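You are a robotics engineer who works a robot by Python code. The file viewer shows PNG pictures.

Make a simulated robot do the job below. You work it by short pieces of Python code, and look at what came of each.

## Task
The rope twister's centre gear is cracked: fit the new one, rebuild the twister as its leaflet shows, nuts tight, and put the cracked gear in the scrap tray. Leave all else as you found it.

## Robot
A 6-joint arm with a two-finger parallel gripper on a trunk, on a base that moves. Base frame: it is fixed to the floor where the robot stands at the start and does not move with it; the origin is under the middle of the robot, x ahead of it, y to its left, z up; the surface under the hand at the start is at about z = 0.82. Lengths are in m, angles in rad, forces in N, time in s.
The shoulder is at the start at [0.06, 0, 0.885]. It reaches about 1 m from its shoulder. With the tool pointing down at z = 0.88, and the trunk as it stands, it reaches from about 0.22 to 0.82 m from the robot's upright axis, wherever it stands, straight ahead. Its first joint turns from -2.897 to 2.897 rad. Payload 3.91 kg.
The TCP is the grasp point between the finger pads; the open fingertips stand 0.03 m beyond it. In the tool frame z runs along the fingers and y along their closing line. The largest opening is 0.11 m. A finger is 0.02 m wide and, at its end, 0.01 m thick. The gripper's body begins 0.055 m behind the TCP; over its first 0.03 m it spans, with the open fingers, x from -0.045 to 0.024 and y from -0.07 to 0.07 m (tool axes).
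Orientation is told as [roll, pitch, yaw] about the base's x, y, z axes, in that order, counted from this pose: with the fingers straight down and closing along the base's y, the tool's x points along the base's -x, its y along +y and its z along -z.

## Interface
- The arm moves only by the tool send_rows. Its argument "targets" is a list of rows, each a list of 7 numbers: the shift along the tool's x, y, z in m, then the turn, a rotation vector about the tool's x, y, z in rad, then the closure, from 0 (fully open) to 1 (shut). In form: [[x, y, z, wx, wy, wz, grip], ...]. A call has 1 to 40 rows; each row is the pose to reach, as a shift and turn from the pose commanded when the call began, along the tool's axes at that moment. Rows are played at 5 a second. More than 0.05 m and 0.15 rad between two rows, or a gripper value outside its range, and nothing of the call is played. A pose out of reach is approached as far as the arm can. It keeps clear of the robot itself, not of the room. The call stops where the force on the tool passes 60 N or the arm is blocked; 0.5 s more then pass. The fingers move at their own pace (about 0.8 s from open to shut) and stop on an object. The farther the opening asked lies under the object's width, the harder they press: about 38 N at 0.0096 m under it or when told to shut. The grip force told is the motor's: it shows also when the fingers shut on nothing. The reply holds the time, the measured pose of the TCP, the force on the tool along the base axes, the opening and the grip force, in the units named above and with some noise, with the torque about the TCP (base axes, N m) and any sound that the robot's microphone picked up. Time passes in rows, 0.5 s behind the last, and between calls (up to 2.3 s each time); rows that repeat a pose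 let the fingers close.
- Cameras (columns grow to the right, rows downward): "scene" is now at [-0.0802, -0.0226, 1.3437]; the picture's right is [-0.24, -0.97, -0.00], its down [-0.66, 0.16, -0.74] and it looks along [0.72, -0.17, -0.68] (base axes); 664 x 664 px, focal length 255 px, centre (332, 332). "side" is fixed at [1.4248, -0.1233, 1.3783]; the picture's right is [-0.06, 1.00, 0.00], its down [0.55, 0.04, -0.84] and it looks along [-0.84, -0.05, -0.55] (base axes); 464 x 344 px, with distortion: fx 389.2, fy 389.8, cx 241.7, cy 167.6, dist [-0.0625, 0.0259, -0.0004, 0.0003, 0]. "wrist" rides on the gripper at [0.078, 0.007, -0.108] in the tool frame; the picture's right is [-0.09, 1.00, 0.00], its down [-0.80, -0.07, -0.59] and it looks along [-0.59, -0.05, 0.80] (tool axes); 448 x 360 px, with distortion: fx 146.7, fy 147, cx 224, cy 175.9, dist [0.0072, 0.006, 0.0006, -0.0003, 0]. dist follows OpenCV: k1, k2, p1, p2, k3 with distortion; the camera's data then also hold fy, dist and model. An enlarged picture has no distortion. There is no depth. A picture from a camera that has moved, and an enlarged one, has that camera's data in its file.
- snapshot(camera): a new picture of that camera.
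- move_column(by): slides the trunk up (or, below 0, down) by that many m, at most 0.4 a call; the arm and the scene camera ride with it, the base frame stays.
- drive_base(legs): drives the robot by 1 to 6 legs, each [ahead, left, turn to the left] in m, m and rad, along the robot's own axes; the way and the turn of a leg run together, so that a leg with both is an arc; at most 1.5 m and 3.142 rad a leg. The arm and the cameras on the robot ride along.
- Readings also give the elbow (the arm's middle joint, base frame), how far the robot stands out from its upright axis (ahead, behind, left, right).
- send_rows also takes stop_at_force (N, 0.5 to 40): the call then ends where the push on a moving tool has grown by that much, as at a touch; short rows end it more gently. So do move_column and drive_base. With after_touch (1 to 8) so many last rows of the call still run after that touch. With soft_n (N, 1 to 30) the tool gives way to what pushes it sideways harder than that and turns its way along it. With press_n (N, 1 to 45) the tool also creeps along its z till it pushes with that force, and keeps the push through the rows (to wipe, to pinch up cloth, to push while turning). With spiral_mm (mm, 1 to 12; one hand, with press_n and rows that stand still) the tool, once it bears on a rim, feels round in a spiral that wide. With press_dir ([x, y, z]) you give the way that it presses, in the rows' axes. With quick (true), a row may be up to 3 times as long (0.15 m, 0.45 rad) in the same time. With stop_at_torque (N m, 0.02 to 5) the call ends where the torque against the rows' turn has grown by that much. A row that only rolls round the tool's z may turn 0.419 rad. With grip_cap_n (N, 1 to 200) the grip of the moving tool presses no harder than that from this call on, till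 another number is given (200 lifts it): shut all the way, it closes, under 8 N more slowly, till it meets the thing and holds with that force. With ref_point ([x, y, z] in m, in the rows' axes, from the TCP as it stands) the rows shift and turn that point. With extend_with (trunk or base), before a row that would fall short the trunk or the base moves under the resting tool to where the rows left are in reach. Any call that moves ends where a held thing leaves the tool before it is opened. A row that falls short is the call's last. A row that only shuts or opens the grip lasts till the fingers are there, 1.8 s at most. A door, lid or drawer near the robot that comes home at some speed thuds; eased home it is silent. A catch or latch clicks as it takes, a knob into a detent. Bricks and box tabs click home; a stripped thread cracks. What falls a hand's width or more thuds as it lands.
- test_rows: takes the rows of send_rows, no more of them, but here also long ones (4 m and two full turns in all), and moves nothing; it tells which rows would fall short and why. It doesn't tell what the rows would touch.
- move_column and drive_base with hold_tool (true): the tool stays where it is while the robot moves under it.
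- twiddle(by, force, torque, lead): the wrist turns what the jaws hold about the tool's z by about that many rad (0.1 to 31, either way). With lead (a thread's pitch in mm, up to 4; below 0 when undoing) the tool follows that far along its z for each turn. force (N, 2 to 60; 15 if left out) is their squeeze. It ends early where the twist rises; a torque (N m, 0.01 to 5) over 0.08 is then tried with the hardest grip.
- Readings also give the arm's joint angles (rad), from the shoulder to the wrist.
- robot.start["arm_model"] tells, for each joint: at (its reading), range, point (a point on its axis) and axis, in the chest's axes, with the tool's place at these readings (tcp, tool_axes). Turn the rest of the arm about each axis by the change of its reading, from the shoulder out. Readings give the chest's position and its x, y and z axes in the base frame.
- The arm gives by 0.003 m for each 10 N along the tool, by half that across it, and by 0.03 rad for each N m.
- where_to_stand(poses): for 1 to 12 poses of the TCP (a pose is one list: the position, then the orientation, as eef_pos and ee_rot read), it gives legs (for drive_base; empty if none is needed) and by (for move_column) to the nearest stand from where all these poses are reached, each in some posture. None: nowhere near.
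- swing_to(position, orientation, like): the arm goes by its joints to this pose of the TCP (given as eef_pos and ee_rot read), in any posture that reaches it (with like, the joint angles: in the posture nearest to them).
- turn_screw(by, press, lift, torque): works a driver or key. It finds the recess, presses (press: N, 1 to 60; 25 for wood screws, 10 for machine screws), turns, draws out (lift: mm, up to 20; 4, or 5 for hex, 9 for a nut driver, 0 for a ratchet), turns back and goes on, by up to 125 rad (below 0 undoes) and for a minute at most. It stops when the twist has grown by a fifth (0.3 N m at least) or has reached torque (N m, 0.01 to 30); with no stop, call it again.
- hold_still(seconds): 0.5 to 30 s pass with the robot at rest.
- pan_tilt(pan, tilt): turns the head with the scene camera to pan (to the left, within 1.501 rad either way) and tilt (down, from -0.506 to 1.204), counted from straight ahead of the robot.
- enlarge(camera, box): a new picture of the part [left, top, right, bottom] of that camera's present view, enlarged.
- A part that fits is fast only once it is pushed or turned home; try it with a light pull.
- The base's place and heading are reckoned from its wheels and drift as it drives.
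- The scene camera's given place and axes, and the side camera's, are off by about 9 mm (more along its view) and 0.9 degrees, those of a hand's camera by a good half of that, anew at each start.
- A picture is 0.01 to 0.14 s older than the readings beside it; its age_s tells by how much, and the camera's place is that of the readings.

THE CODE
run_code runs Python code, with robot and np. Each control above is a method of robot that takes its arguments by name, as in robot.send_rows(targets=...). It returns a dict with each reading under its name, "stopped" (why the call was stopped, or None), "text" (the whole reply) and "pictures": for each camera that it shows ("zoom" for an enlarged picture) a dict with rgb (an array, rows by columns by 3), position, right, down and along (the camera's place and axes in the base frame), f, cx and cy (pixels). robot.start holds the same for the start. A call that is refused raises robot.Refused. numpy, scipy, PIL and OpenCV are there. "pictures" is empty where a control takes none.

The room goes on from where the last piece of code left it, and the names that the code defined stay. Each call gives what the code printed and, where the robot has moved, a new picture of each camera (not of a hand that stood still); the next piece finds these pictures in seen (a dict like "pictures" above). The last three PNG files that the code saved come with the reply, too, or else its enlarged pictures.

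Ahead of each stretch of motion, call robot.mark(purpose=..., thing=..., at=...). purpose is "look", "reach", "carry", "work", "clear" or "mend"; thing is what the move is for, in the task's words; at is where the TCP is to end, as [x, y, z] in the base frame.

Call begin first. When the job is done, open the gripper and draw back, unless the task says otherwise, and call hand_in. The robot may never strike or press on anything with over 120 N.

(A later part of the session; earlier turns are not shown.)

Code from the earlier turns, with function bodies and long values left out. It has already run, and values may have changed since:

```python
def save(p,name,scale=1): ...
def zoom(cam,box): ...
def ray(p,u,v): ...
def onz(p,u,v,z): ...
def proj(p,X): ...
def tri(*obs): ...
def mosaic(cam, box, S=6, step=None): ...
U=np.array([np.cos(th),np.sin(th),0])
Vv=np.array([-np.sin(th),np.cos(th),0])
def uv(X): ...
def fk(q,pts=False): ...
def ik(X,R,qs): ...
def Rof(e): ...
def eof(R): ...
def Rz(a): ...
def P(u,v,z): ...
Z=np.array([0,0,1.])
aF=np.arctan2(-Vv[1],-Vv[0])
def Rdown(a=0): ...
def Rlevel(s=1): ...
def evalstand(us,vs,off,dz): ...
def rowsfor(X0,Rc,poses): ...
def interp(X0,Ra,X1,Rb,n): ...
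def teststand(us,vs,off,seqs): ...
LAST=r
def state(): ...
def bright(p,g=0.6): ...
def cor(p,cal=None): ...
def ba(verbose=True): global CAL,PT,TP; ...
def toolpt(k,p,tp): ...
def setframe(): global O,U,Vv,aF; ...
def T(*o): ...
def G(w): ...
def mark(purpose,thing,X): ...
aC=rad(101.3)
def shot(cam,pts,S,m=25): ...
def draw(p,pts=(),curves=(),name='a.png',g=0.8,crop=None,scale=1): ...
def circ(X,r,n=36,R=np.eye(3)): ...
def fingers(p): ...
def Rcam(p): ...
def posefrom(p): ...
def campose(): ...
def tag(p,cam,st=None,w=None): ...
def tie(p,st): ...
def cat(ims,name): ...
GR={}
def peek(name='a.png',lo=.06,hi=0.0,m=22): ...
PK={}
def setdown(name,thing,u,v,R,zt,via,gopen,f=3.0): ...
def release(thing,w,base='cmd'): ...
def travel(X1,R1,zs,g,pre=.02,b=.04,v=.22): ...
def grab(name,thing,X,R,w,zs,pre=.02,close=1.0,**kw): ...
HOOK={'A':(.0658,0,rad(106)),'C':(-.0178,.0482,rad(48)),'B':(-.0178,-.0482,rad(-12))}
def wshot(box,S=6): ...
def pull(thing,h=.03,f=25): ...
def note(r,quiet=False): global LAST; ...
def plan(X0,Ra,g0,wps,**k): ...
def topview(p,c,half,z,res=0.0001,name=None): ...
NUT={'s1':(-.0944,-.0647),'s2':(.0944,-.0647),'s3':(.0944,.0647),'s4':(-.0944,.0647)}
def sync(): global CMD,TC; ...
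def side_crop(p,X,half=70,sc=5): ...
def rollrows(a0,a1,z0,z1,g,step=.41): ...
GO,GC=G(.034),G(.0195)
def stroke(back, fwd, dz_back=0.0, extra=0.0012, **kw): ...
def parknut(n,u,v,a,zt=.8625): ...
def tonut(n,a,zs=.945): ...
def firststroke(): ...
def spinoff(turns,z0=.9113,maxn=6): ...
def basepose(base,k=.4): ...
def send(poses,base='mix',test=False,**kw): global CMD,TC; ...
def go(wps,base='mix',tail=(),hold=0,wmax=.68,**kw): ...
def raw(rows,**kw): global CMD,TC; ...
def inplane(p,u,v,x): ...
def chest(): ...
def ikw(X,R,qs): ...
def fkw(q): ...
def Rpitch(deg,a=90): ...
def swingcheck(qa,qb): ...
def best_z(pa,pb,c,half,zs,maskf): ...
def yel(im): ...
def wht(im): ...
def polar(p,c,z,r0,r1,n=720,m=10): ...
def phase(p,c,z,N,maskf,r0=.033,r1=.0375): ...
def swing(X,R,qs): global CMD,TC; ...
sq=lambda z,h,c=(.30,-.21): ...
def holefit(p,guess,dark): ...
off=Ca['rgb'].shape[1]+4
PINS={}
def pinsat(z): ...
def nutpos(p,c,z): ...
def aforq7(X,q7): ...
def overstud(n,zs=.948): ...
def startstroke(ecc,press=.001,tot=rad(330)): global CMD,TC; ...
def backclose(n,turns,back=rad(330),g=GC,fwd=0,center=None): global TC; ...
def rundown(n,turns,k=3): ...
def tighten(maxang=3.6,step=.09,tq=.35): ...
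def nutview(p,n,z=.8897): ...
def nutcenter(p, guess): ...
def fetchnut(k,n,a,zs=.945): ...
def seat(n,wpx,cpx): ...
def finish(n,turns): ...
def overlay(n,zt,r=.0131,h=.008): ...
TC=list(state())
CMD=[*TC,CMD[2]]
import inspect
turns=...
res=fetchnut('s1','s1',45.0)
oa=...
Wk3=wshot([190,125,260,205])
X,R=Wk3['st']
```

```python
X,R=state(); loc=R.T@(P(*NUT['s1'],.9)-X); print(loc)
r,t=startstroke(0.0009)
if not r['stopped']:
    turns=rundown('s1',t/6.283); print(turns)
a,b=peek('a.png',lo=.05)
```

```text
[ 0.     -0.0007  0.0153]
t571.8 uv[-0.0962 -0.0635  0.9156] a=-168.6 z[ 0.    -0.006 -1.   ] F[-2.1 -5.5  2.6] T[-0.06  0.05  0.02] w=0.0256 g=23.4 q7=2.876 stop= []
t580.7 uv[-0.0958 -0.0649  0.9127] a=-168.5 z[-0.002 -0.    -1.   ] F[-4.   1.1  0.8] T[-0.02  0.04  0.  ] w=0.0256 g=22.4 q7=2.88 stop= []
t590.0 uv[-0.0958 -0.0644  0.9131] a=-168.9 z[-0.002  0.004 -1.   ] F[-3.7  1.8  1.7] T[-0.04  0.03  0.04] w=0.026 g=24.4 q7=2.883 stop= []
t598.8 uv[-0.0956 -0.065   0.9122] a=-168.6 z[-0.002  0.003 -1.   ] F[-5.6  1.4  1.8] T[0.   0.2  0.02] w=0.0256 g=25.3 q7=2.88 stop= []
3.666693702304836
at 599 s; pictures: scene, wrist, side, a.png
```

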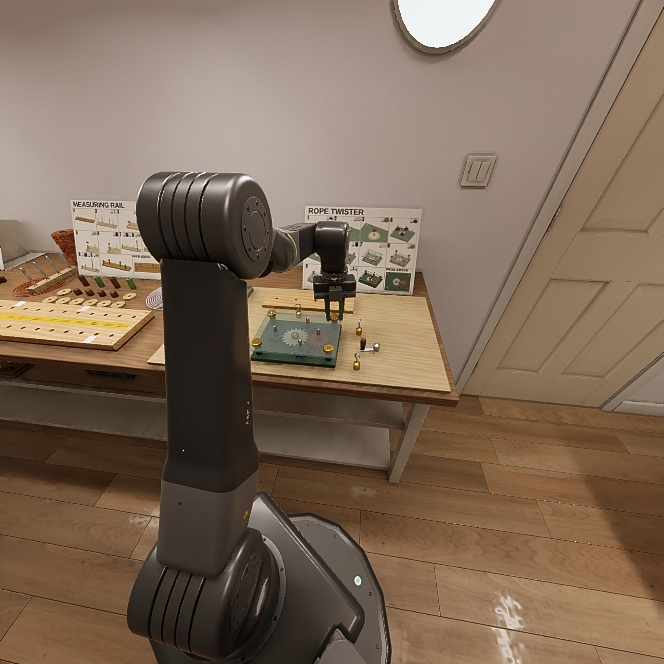

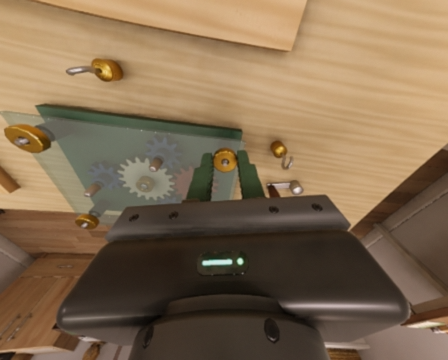

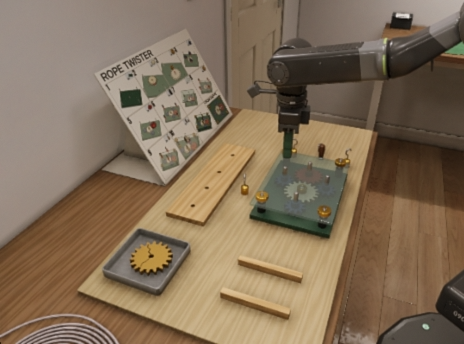

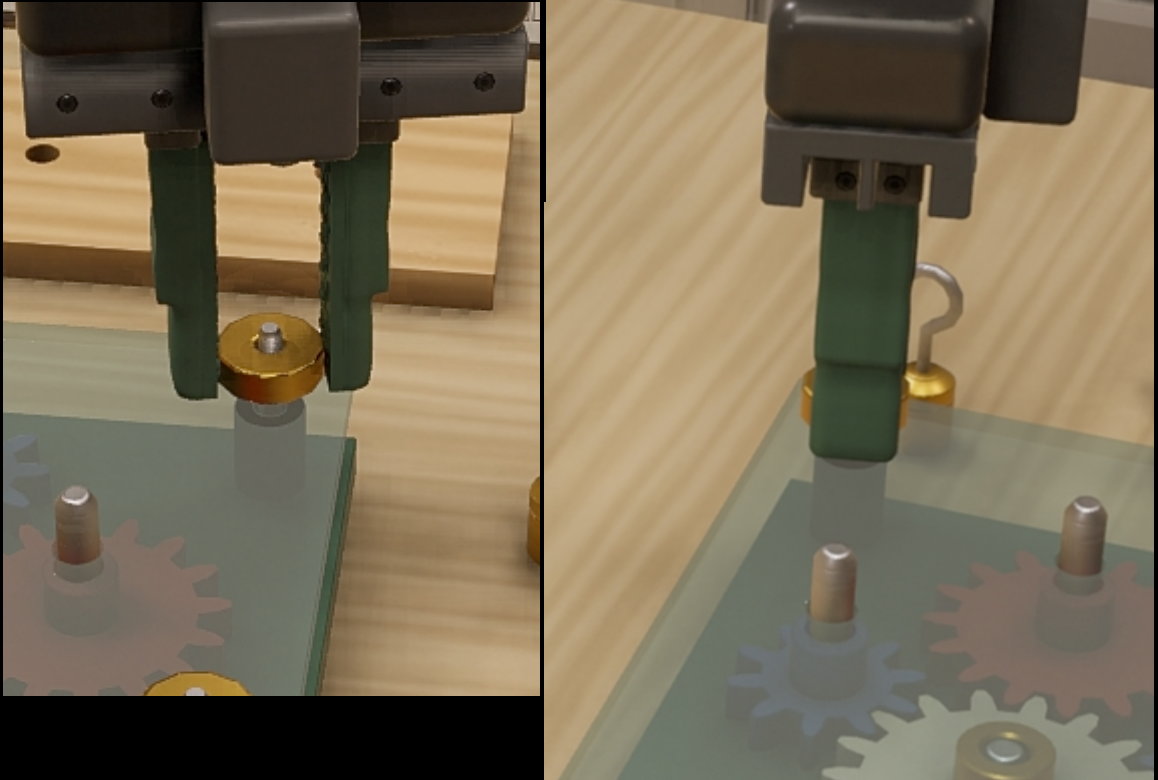

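```python
mark('work','nut',P(*NUT['s1'],.912))
r=finish('s1',turns)
print(HOOK, aC, {k:(uv(v[0]).round(4), round(np.degrees(eof(v[1])[2]-aF),1)) for k,v in PK.items()})
print({k:(uv(v[0][0]).round(4), round(np.degrees(eof(v[0][1])[2]-aF),1)) for k,v in GR.items()})
pts=[P(-.26,-.09,.835),P(-.26,.1,.835),P(-.14,-.09,.9),P(-.14,.1,.835)]
Ch=shot('scene',pts,12,4); Sh=shot('side',pts,10,6)
cat([Ch,Sh],'a.png')
pts=[P(.0308,-.1279,.835),P(.0308,-.1279,.89)]
Ch2=shot('scene',pts,20,12); Sh2=shot('side',pts,16,14)
cat([Ch2,Sh2],'b.png')
```

```text
t604.4 uv[-0.0949 -0.0632  0.9124] a=161.6 z[-0.001  0.003 -1.   ] F[-3.2  2.2  0.3] T[-0.01  0.05 -0.06] w=0.0254 g=37.5 q7=-2.885 stop= []
t608.5 uv[-0.0947 -0.0654  0.9117] a=16.2 z[-0.004 -0.006 -1.   ] F[-3.1 -1.8 -0.3] T[-0.04  0.07 -0.15] w=0.0254 g=37.8 q7=-0.346 stop=stopped in row 16: the torque grew by the amount asked; the commanded pose is now the meas []
   total turns 4.070800020942429
t610.5 uv[-0.095  -0.0656  0.9117] a=8.1 z[-0.007 -0.003 -1.   ] F[-3.  -2.1 -0.4] T[ 0.03 -0.18  0.28] w=0.0253 g=38.1 q7=-0.202 stop= []
{'A': (0.0658, 0, np.float64(1.8500490071139892)), 'C': (-0.0178, 0.0482, np.float64(0.8377580409572782)), 'B': (-0.0178, -0.0482, np.float64(-0.20943951023931956))} 1.7680185322702557 {'crank': (array([-0.2184, -0.0017,  0.866 ]), np.float64(101.3)), 'A': (array([ 0.0308, -0.1279,  0.8658]), np.float64(106.0)), 'C': (array([-0.1707,  0.0749,  0.8762]), np.float64(48.0)), 'B': (array([-0.1698, -0.0655,  0.8646]), np.float64(-11.9)), 's1': (array([-0.246 , -0.0749,  0.8665]), np.float64(45.0)), 's4': (array([-0.2467,  0.0708,  0.8663]), np.float64(59.7)), 's3': (array([ 0.1634, -0.1282,  0.8651]), np.float64(84.9)), 's2': (array([ 0.0976, -0.1273,  0.8668]), np.float64(91.9)), 'plate': (array([0.2898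, 0.1261, 0.8508]), np.float64(90.2)), 'collar': (array([-0.0453, -0.1286,  0.8659]), np.float64(90.0))}
{'crank': (array([-0.0571, -0.0002,  0.913 ]), np.float64(101.3)), 'A': (array([ 0.0658, -0.0004,  0.9128]), np.float64(105.9)), 'C': (array([-0.0176,  0.0486,  0.9135]), np.float64(48.1)), 'B': (array([-0.0177, -0.0484,  0.9103]), np.float64(-12.2)), 's1': (array([-0.0954, -0.0655,  0.9186]), np.float64(165.0)), 's4': (array([-0.0942,  0.0642,  0.9187]), np.float64(162.8)), 's3': (array([0.0945, 0.0625, 0.9182]), np.float64(186.7)), 's2': (array([ 0.0938, -0.0647,  0.9183]), np.float64(182.8)), 'plate': (array([0.0163, 0.0881, 0.8753]), np.float64(89.9)), 'collar': (array([0.0104, 0.0002, 0.8922]), np.float64(90.0)), 'old': (array([ 0.0195, -0.0006,  0.8806]), np.float64(90.0)), 'new': (array([-0.2008, -0.2102,  0.8642]), np.float64(89.7))}
at 610 s; pictures: scene, wrist, side, a.png, b.png
```

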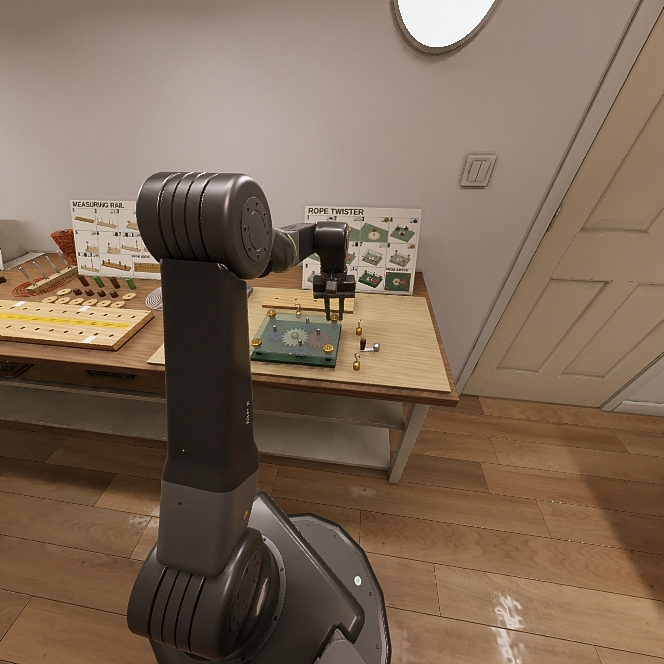

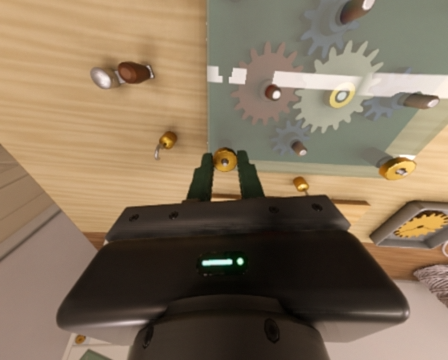

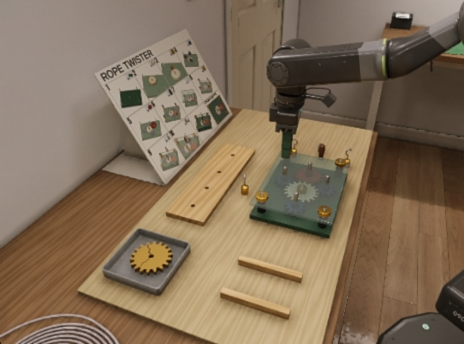

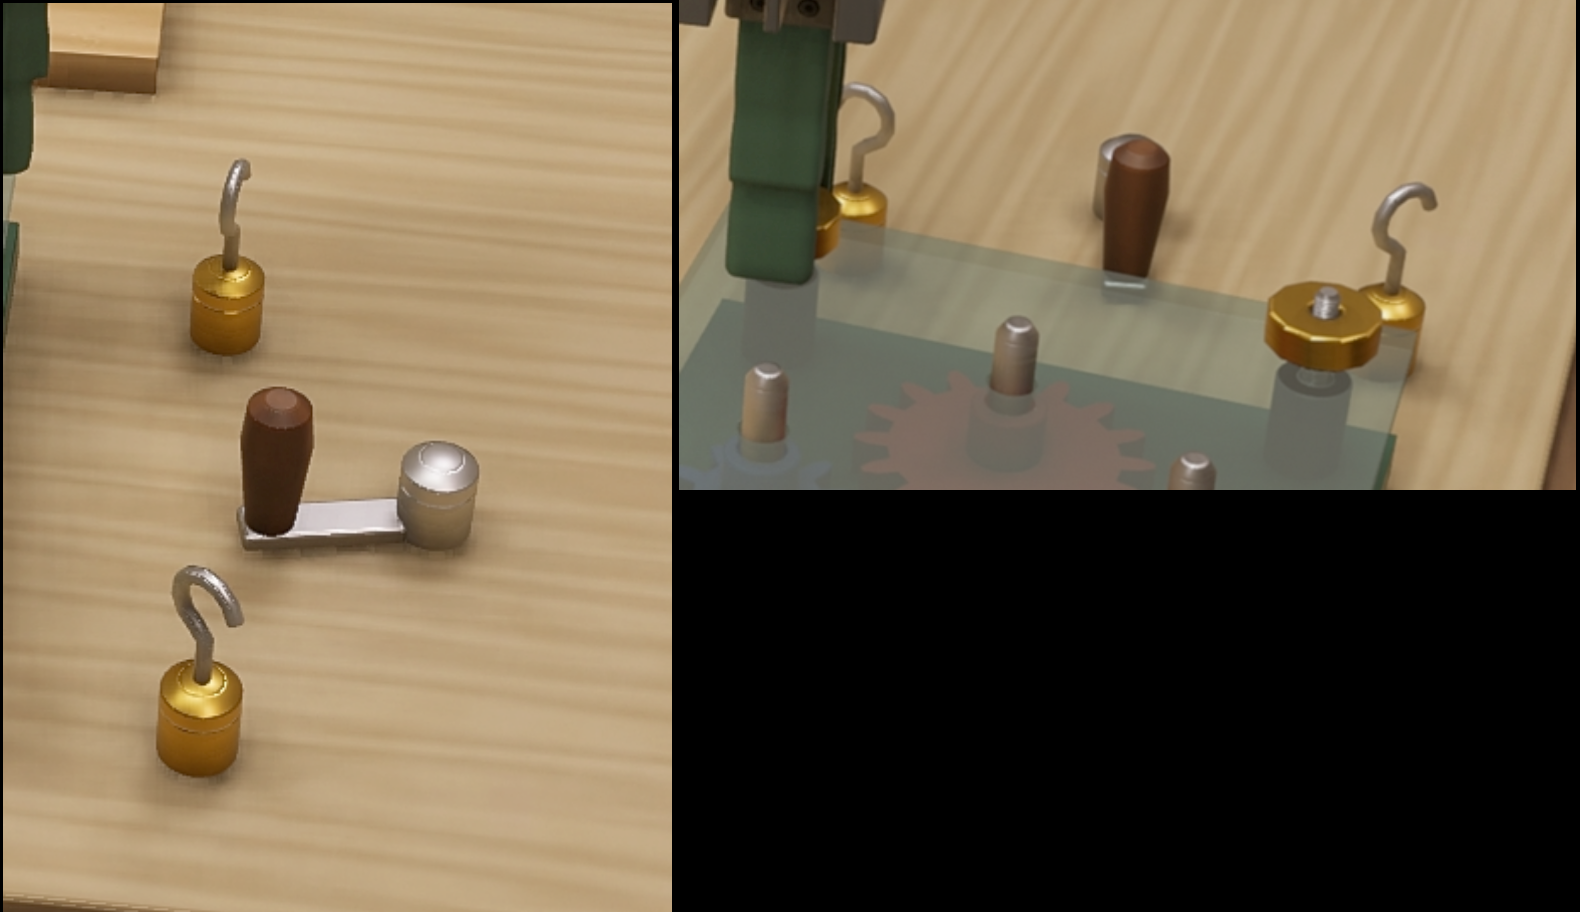

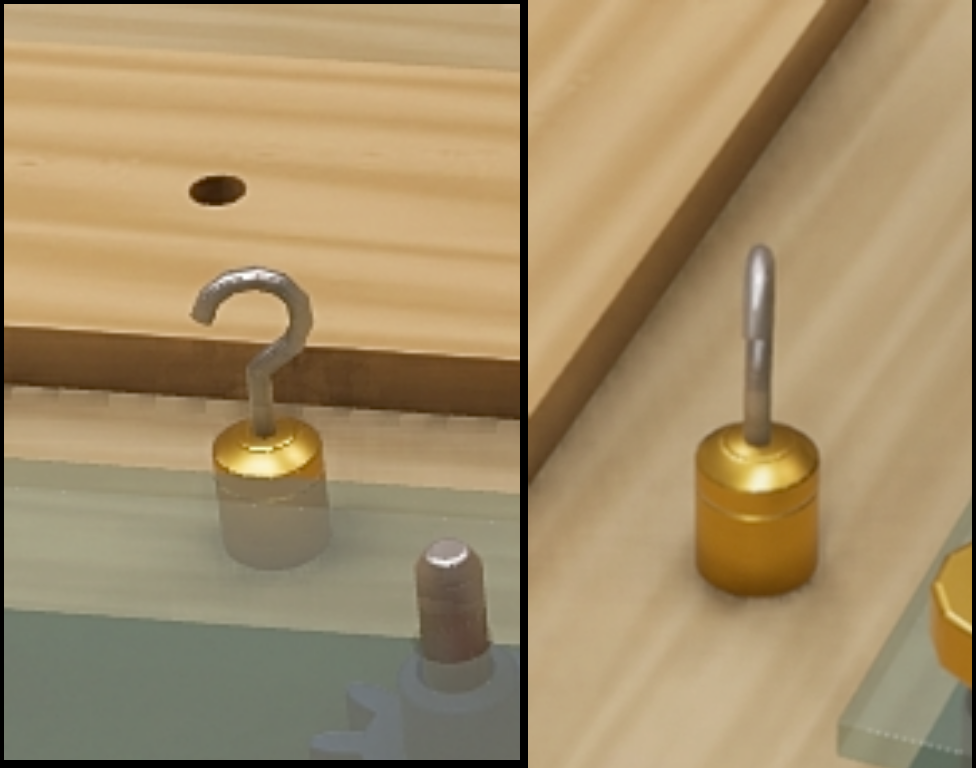

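```python
ts=[robot.snapshot(camera='wrist')['torque'] for i in range(8)]
print(np.round(np.mean(ts,0),3),np.round(np.std(ts,0),3))
off=Ch['rgb'].shape[1]+4
print(off, Ch2['rgb'].shape[1]+4)
print('B',T((Ch,231,267),(Sh,857-off,190)))
print('C',T((Ch,203,681),(Sh,1393-off,292)))
print('crank hub',T((Ch,441,457),(Sh,1131-off,146)))
print('knob',T((Ch,280,401),(Sh,1143-off,146)))
o2=Ch2['rgb'].shape[1]+4
print('A',T((Ch2,264,434),(Sh2,758-o2,441)))
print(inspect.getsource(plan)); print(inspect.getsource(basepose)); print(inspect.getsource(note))
print(GO,GC,G(.034))
```

```text
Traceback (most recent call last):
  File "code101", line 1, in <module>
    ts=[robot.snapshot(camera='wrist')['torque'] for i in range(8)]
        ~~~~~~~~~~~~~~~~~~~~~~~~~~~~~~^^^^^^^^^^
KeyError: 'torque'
at 610 s; pictures: none, as the robot has not moved
```

```python
off=Ch['rgb'].shape[1]+4
print(off, Ch2['rgb'].shape[1]+4)
print('B',T((Ch,231,267),(Sh,857-off,190)))
print('C',T((Ch,203,681),(Sh,1393-off,292)))
print('crank hub',T((Ch,441,457),(Sh,1131-off,146)))
print('knob',T((Ch,280,401),(Sh,1143-off,146)))
o2=Ch2['rgb'].shape[1]+4
print('A',T((Ch2,264,434),(Sh2,758-o2,441)))
print(GO,GC,G(.034)); print(LAST['text'])
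```

```text
676 524
B (array([-0.1684, -0.0642,  0.855 ]), [0.0003, 0.0003])
C (array([-0.1692,  0.0747,  0.855 ]), [0.0001, 0.0001])
crank hub (array([-0.2197, -0.0023,  0.8539]), [0.0003, 0.0003])
knob (array([-0.1817,  0.0064,  0.8757]), [0.0002, 0.0002])
A (array([ 0.0313, -0.1262,  0.8547]), [0.0002, 0.0002])
0.6909090909090909 0.8227272727272728 0.6909090909090909
time_s: 610.5
eef_pos: [0.6069, -0.069, 0.9117]
ee_rot: [-0.007, -0.002, -1.733]
force: [-3.5, -1.1, -0.4]
torque: [-0.03, -0.18, 0.28]
width: 0.0253
grasp_force: 38.1
joint angles: [1.038, 0.686, 0.0, 1.117, -0.005, 1.333, -0.202]
elbow: [0.7947, 0.2257, 1.2494]
joints allow a turn about the tool's z of: [3.142, -2.793]
trunk travel left (down, up): [-0.3, 0.24]
robot x, y, heading: [0.8355, 0.489, -0.901]
stands out: [0.402, 0.28, 0.28, 0.585]
chest position: [0.8375, 0.4885, 0.8852]
chest axes: [[0.6227, -0.7825, -0.0002], [0.7825, 0.6227, 0.0021], [-0.0015, -0.0015, 1.0]]
head pan, tilt: [-0.85, 0.702]
at 610 s; pictures: none, as the robot has not moved
```

```python
mark('work','nut',P(*NUT['s1'],.912))
r=raw([[0,0,0,0,0,.05*(i+1),1.] for i in range(4)],stop_at_torque=.75)
print(r['torque'])
HP={'A':(0.0311,-0.1268),'B':(-0.1690,-0.0647),'C':(-0.1698,0.0748)}
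ZP=.868
def fetchhook(k,prev,w,zs,zc):
    release(prev,w)
    Xk=P(*HP[k],ZP); Rk=Rdown(HOOK[k][2])
    mark('reach','hook',Xk)
    go(travel(Xk,Rk,zs,G(.034),.016,b=.025))
    print('   before the last bit',uv(state()[0]))
    go([(Xk,Rk,G(.034),.04)],tail=[1.0],hold=1)
    if not .015<LAST['width']<.019: return False
    Xs=P(*PINS[k][:2],.935)
    mark('carry','hook',P(*PINS[k][:2],.915))
    go([(np.array([Xk[0],Xk[1],zc]),Rk,1.0,.15,.02),(np.array([Xs[0],Xs[1],zc]),Rk,1.0,.2,.008),(Xs,Rk,1.0,.06)])
    return True
def hookview(k,r=.0087):
    zb=uv(campose()[0])[2]-(ZP-.8337)
    X=P(*PINS[k][:2],zb)
    a=shot('scene',[X+Z*.03,X-Z*.025],24,10); b=shot('side',[X+Z*.03,X-Z*.025],24,12)
    ax=[P(*PINS[k][:2],z) for z in np.arange(.87,zb+.05,.002)]
    cv=[circ(X,r,72),circ(X+Z*.017,r,72),ax]
    draw(a,[X],curves=cv,name='a.png',g=.8); draw(b,[X],curves=cv,name='b.png',g=.8)
    print(uv(a['st'][0]),uv(b['st'][0]))
    return a,b
if abs(r['torque'][2])>.22 and fetchhook('A','nut',.04,.945,.945):
    oa,ob=hookview('A')
    Wk3=wshot([190,115,260,215]); X,R=Wk3['st']; draw(Wk3,[X+R[:,2]*.0343,X+R[:,2]*.0133,P(*PINS['A'])],name='c.png',scale=2)
```

```text
t611.6 uv[-0.0952 -0.0651  0.9118] a=-3.7 z[-0.007 -0.004 -1.   ] F[-2.4 -0.   0. ] T[0.01 0.1  0.29] w=0.0254 g=38.0 q7=0.005 stop= []
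[0.04, 0.09, 0.29]
t612.9 uv[-0.0947 -0.065   0.912 ] a=-3.8 z[-0.004 -0.004 -1.   ] F[-0.1  0.5  0.8] T[ 0.02  0.01 -0.01] w=0.0405 g=0.1 q7=0.005 stop= ['mean force: [-0.56, 0.16, -0.13]']
    err mm [0.  0.3 0.3] mrad [ 3. -0. 11.]
t617.1 uv[ 0.0309 -0.1285  0.8834] a=106.1 z[ 0.    -0.001 -1.   ] F[-0.3 -0.9  0.6] T[ 0.02 -0.    0.  ] w=0.0347 g=0.1 q7=-1.714 stop= []
    err mm [-0.2 -1.7 -0.6] mrad [-1. -0.  2.]
   before the last bit [ 0.0309 -0.1285  0.8834]
t619.0 uv[ 0.0319 -0.1276  0.869 ] a=106.1 z[ 0.  0. -1.] F[0.8 0.5 0.1] T[0.01 0.   0.  ] w=0.017 g=38.5 q7=-1.71 stop= ['mean force: [0.22, -0.33, 0.15]']
    err mm [ 0.8 -0.8  1. ] mrad [-0. -0.  2.]
t621.0 uv[0.0662 0.001  0.9344] a=106.1 z[ 0.  0. -1.] F[-0.2  0.4  0. ] T[ 0.02 -0.02  0.02] w=0.017 g=37.7 q7=-1.609 stop= []
    err mm [ 0.5  0.6 -0.6] mrad [0. 0. 2.]
[0.0667 0.0006 0.9344] [0.0667 0.0006 0.9344]
at 621 s; pictures: scene, wrist, side, a.png, b.png, c.png
```

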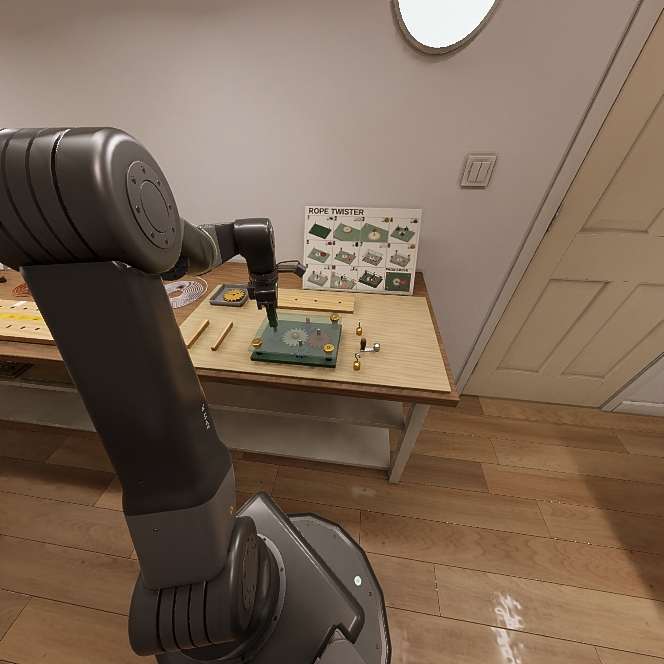

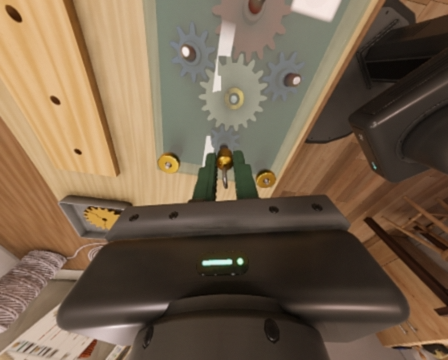

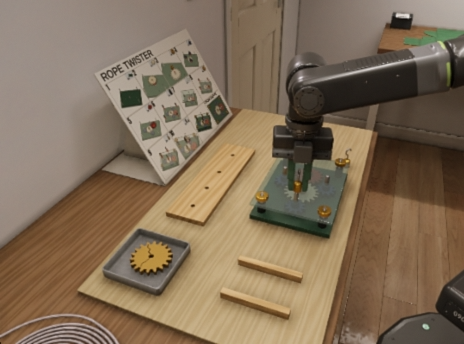

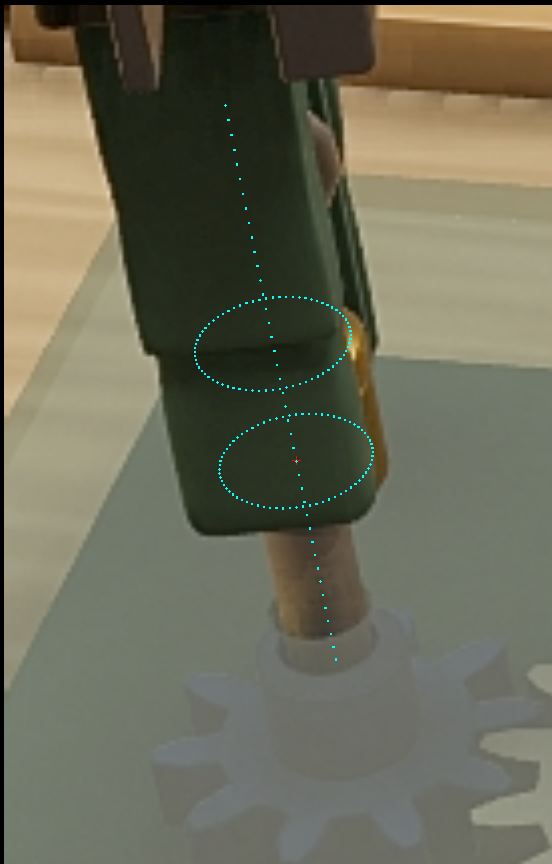

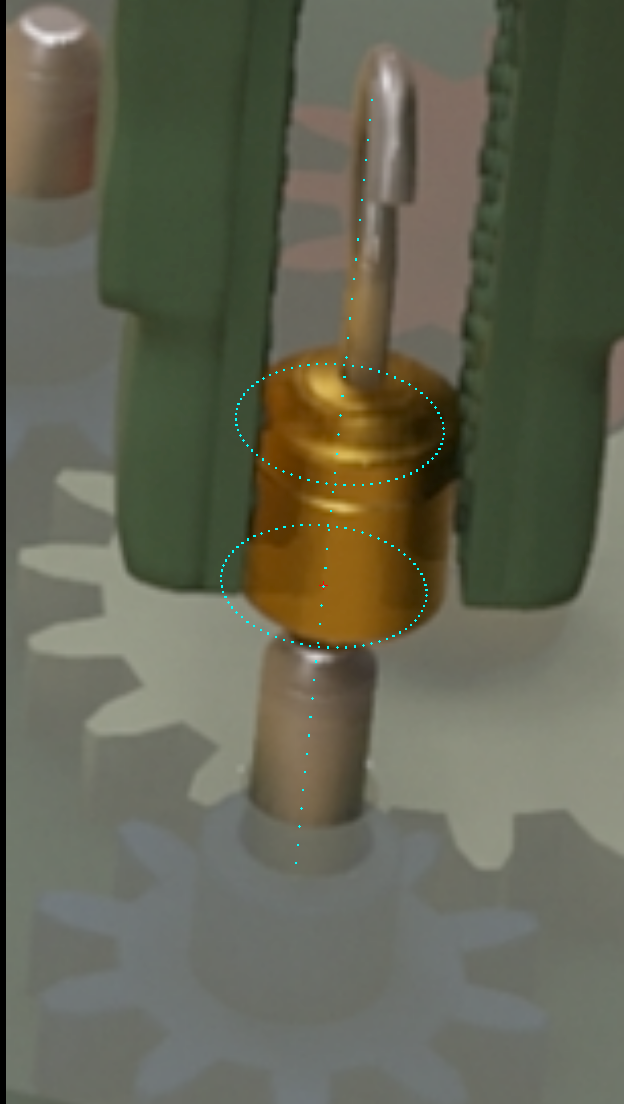

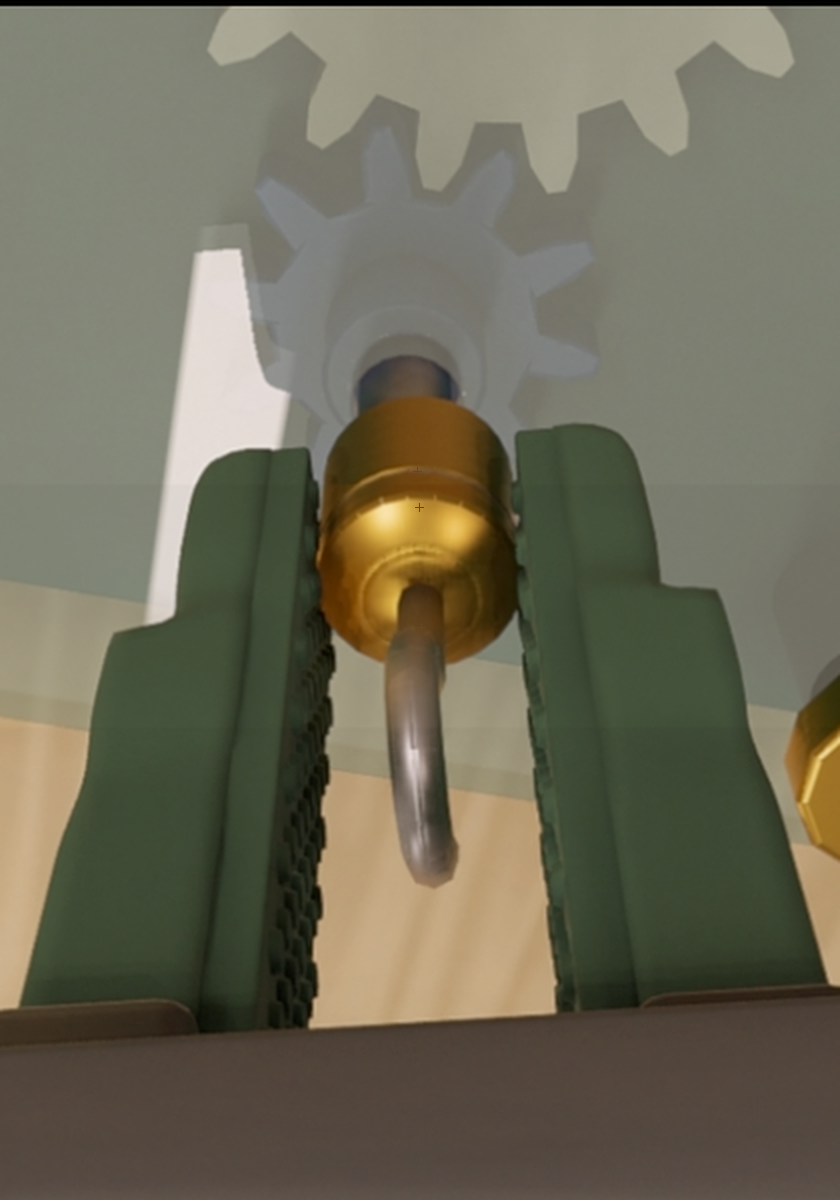

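```python
def solve_off(k,oa,ob,dsc,dsd,z=.902):
    X=P(*PINS[k][:2],z); J=[]
    for p in(oa,ob):
        c=cor(p); p0=np.array(proj(c,X)); ax=np.array(proj(c,X+Z*.001))-p0; sl=ax[0]/ax[1]
        row=[]
        for d in(U,Vv):
            q=np.array(proj(c,X+d*.001))-p0; row.append(q[0]-sl*q[1])
        J.append(row)
    J=np.array(J); o=np.linalg.solve(J,[dsc,dsd])*.001; print(J.round(2),o*1000); return o
o=solve_off('A',oa,ob,17,20)
X,R=Wk3['st']
print('hook in tool frame',R.T@(P(*(PINS['A'][:2]+o),.9)-X))
# wrist check: stem foot
for zz in(.0125,.0135,.0145):
    print(zz,proj(cor(Wk3),X+R[:,2]*zz))
```

```text
[[-8.31 -3.69]
 [-2.36 11.7 ]] [-2.5752  1.1891]
hook in tool frame [0.0031 0.0018 0.0344]
0.0125 [210.7765 316.1846]
0.0135 [210.7116 312.9796]
0.0145 [210.6475 309.8091]
at 621 s; pictures: none, as the robot has not moved
```

```python
X=oa['st'][0]+U*.0024-Vv*.0010
print(uv(X),uv(TC[0]))
r=go([(np.array([X[0],X[1],.9335]),TC[1],1.0,.012),(np.array([X[0],X[1],.913]),TC[1],1.0,.015)],base='tc',stop_at_force=7)
oa,ob=hookview('A')
```

```text
[ 0.0691 -0.0004  0.9344] [0.0657 0.0004 0.935 ]
t623.7 uv[ 0.0677 -0.0007  0.9163] a=106.1 z[ 0.  0. -1.] F[ 0.2 -0.3  0.2] T[-0.01 -0.01 -0.01] w=0.017 g=38.0 q7=-1.606 stop=stopped in row 9: the force on the tool changed by as much as was asked; the commanded pos ['heard: snap']
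    err mm [-0.8 -0.4 -0.1] mrad [0. 0. 2.]
[ 0.0688 -0.0004  0.9157] [ 0.0688 -0.0004  0.9157]
at 624 s; pictures: scene, wrist, side, a.png, b.png
```

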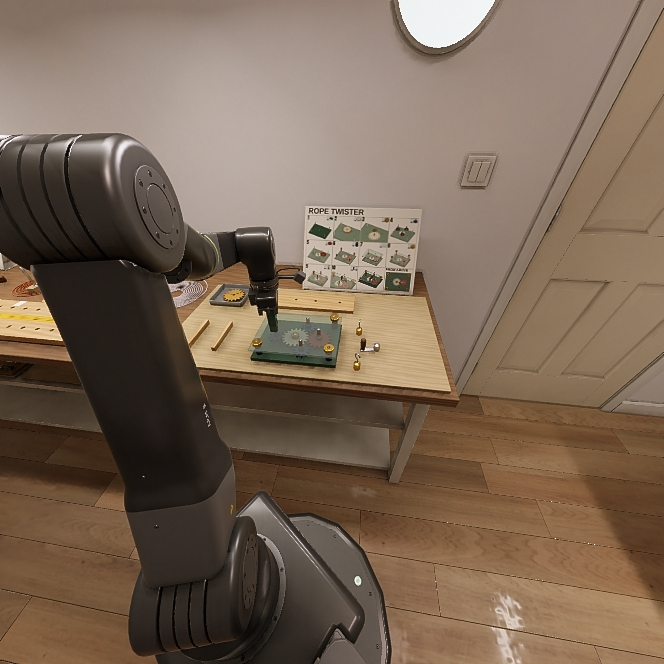

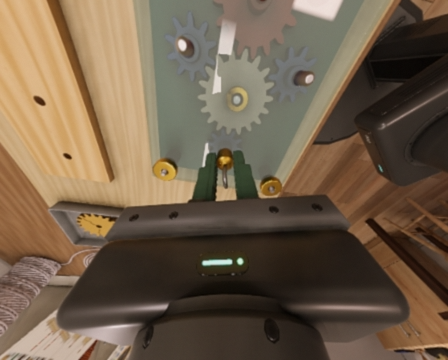

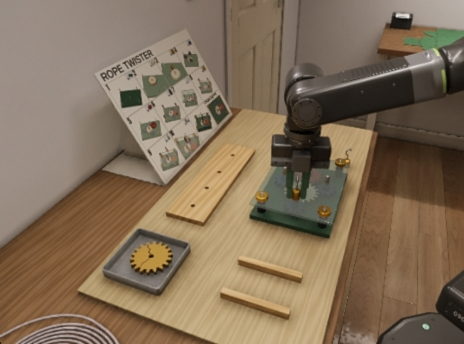

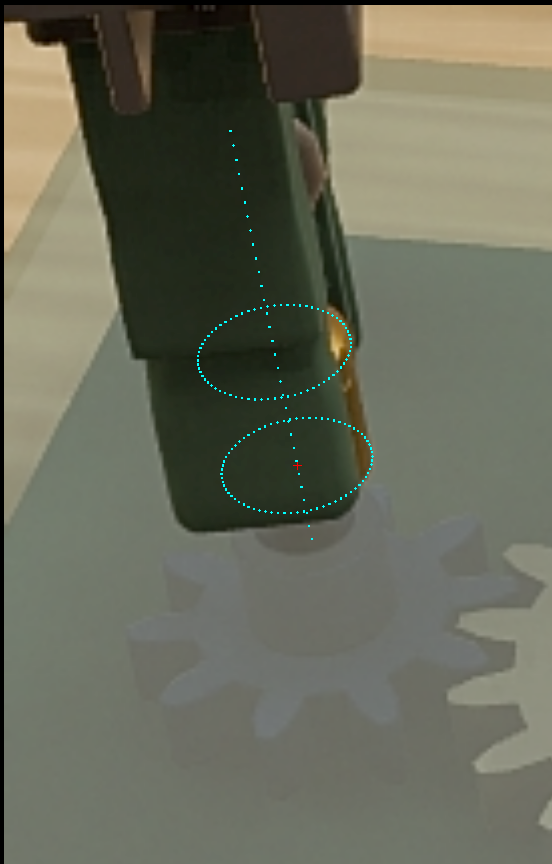

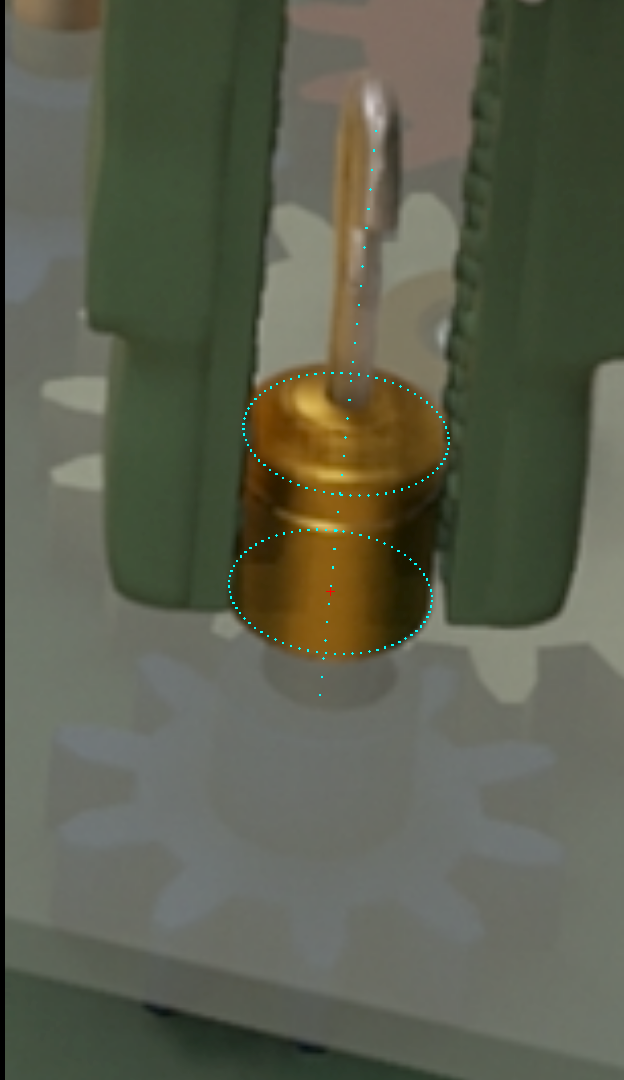

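```python
def presspull(thing,dn=.0035,up=.0015):
    mark('work',thing,TC[0])
    r=raw([[0,0,dn*.5,0,0,0,1.],[0,0,dn,0,0,0,1.],[0,0,dn,0,0,0,1.]])
    r=raw([[0,0,-dn*.7,0,0,0,1.],[0,0,-dn-up,0,0,0,1.],[0,0,-dn-up,0,0,0,1.],[0,0,-dn-up,0,0,0,1.]])
    return r
print(uv(TC[0]))
r=presspull('hook')
oa,ob=hookview('A')
```

```text
[ 0.0685 -0.0003  0.9164]
t624.3 uv[ 0.0677 -0.0006  0.9163] a=106.1 z[ 0.    -0.001 -1.   ] F[ 1.  -0.3 12.1] T[ 0.07 -0.01 -0.02] w=0.017 g=37.8 q7=-1.606 stop= []
t625.2 uv[ 0.0682 -0.0006  0.9163] a=106.1 z[-0.002 -0.001 -1.   ] F[-0.2  0.  -1.1] T[-0.01  0.07  0.01] w=0.017 g=37.8 q7=-1.602 stop= ['mean force: [-0.69, 0.62, -0.25]']
[0.0694 0.0003 0.9148] [0.0694 0.0003 0.9148]
at 625 s; pictures: scene, wrist, side, a.png, b.png
```

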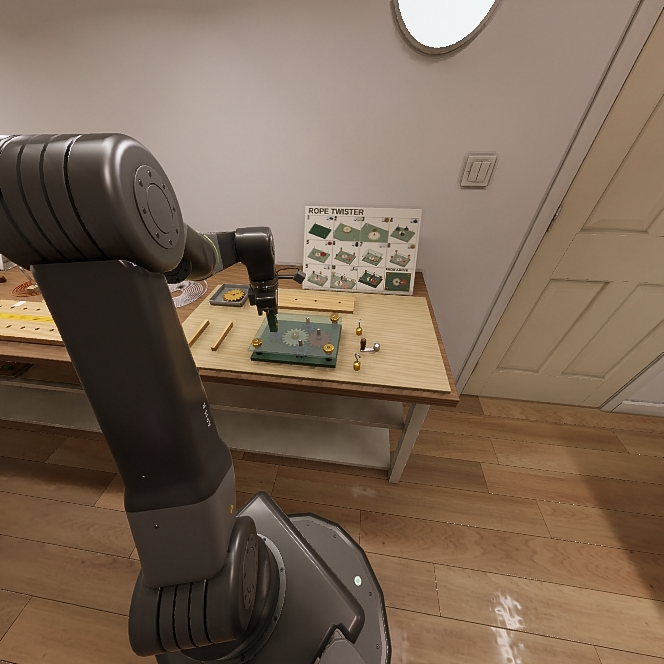

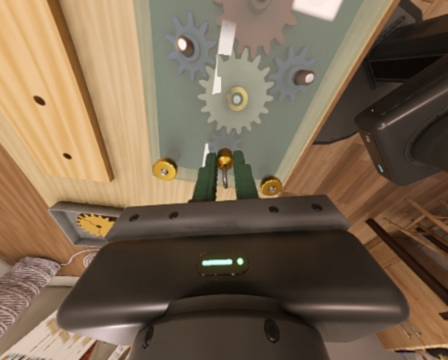

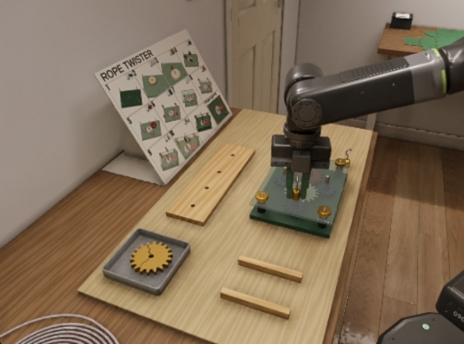

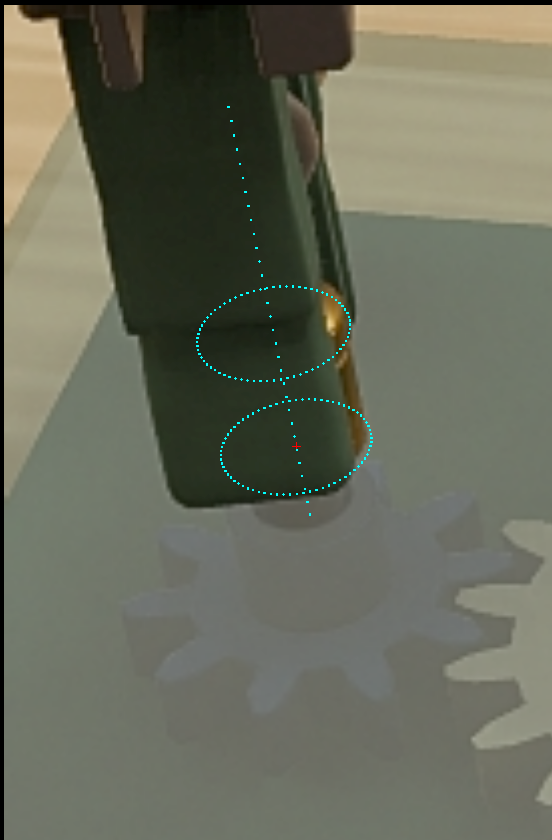

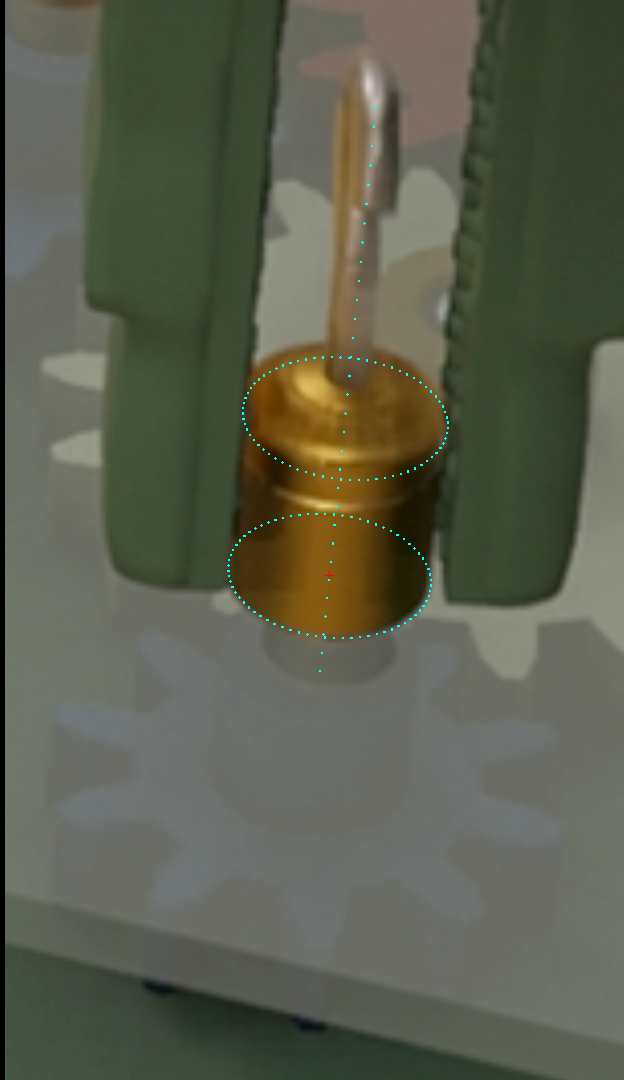

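```python
r=raw([[0,0,-.002,0,0,0,1.]]*3)
print(uv(campose()[0]))
```

```text
t625.9 uv[ 0.067  -0.0005  0.9174] a=106.1 z[ 0.  0. -1.] F[-1.2  0.7 -4.9] T[-0.02  0.04  0.  ] w=0.017 g=37.4 q7=-1.604 stop= ['mean force: [-0.25, -0.05, -3.57]']
[ 0.069  -0.0005  0.9171]
at 626 s; pictures: scene, wrist, side
```

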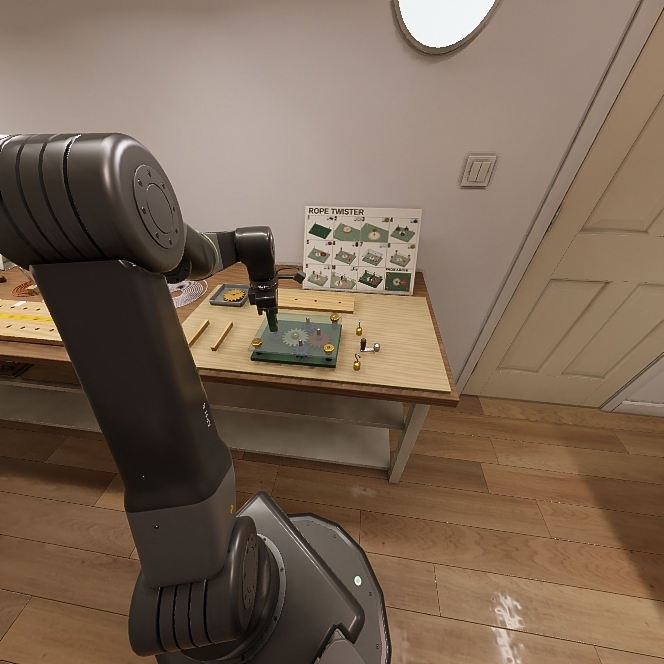

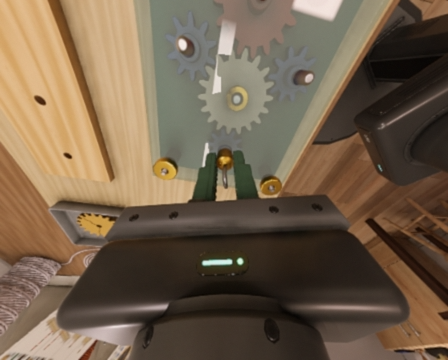

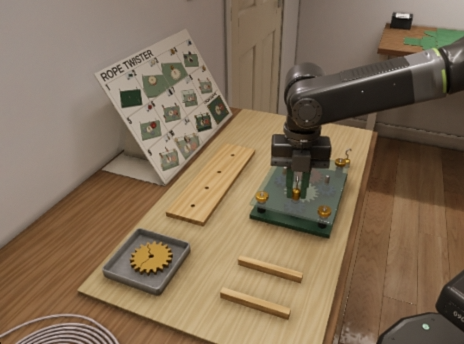

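```python
def pickhook(k,prev,w,zs,thing='hook',a=None,zp=ZP,wo=.034):
    release(prev,w)
    Xk=P(*HP[k],zp); Rk=Rdown(HOOK[k][2] if a is None else a)
    mark('reach',thing,Xk)
    go(travel(Xk,Rk,zs,G(wo),.016,b=.02))
    go([(Xk,Rk,G(wo),.04)],tail=[1.0],hold=1)
    W=wshot([190,115,260,215]); X,R=W['st']; zt=uv(X)[2]-.855
    print('tcp',uv(X),'stem foot predicted',np.array(proj(cor(W),X+R[:,2]*zt))*2)
    draw(W,[X+R[:,2]*zt],name='c.png',scale=2)
    return W
Wp=pickhook('B','hook',.034,.985)
pts=[P(.0657,0,.87),P(.0657,0,.94)]
cat([shot('scene',pts,16,14),shot('side',pts,14,16)],'a.png')
```

```text
t626.7 uv[ 0.0672 -0.0004  0.9195] a=106.1 z[ 0.  0. -1.] F[-0.6  0.5  0. ] T[-0.02 -0.03 -0.01] w=0.0338 g=0.0 q7=-1.604 stop= ['mean force: [0.08, 0.17, -2.7]']
    err mm [-1.3 -0.1 -0.4] mrad [0. 0. 2.]
t631.7 uv[-0.1691 -0.0624  0.8833] a=-12.0 z[ 0.001  0.004 -1.   ] F[-0.6  1.4 -0.1] T[-0.01  0.01  0.01] w=0.0338 g=0.0 q7=0.017 stop= []
    err mm [-0.1  2.3 -0.7] mrad [ 4. -1. -1.]
t633.6 uv[-0.1687 -0.0651  0.8684] a=-12.0 z[ 0.003 -0.005 -1.   ] F[ 0.7 -0.5  0.9] T[ 0.01 -0.02  0.01] w=0.0169 g=37.9 q7=0.016 stop= ['mean force: [0.17, -0.33, 0.02]']
    err mm [ 0.3 -0.4  0.4] mrad [-5. -3. -1.]
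tcp [-0.1672 -0.0657  0.8681] stem foot predicted [421.6072 628.5911]
at 634 s; pictures: scene, wrist, side, c.png, a.png
```

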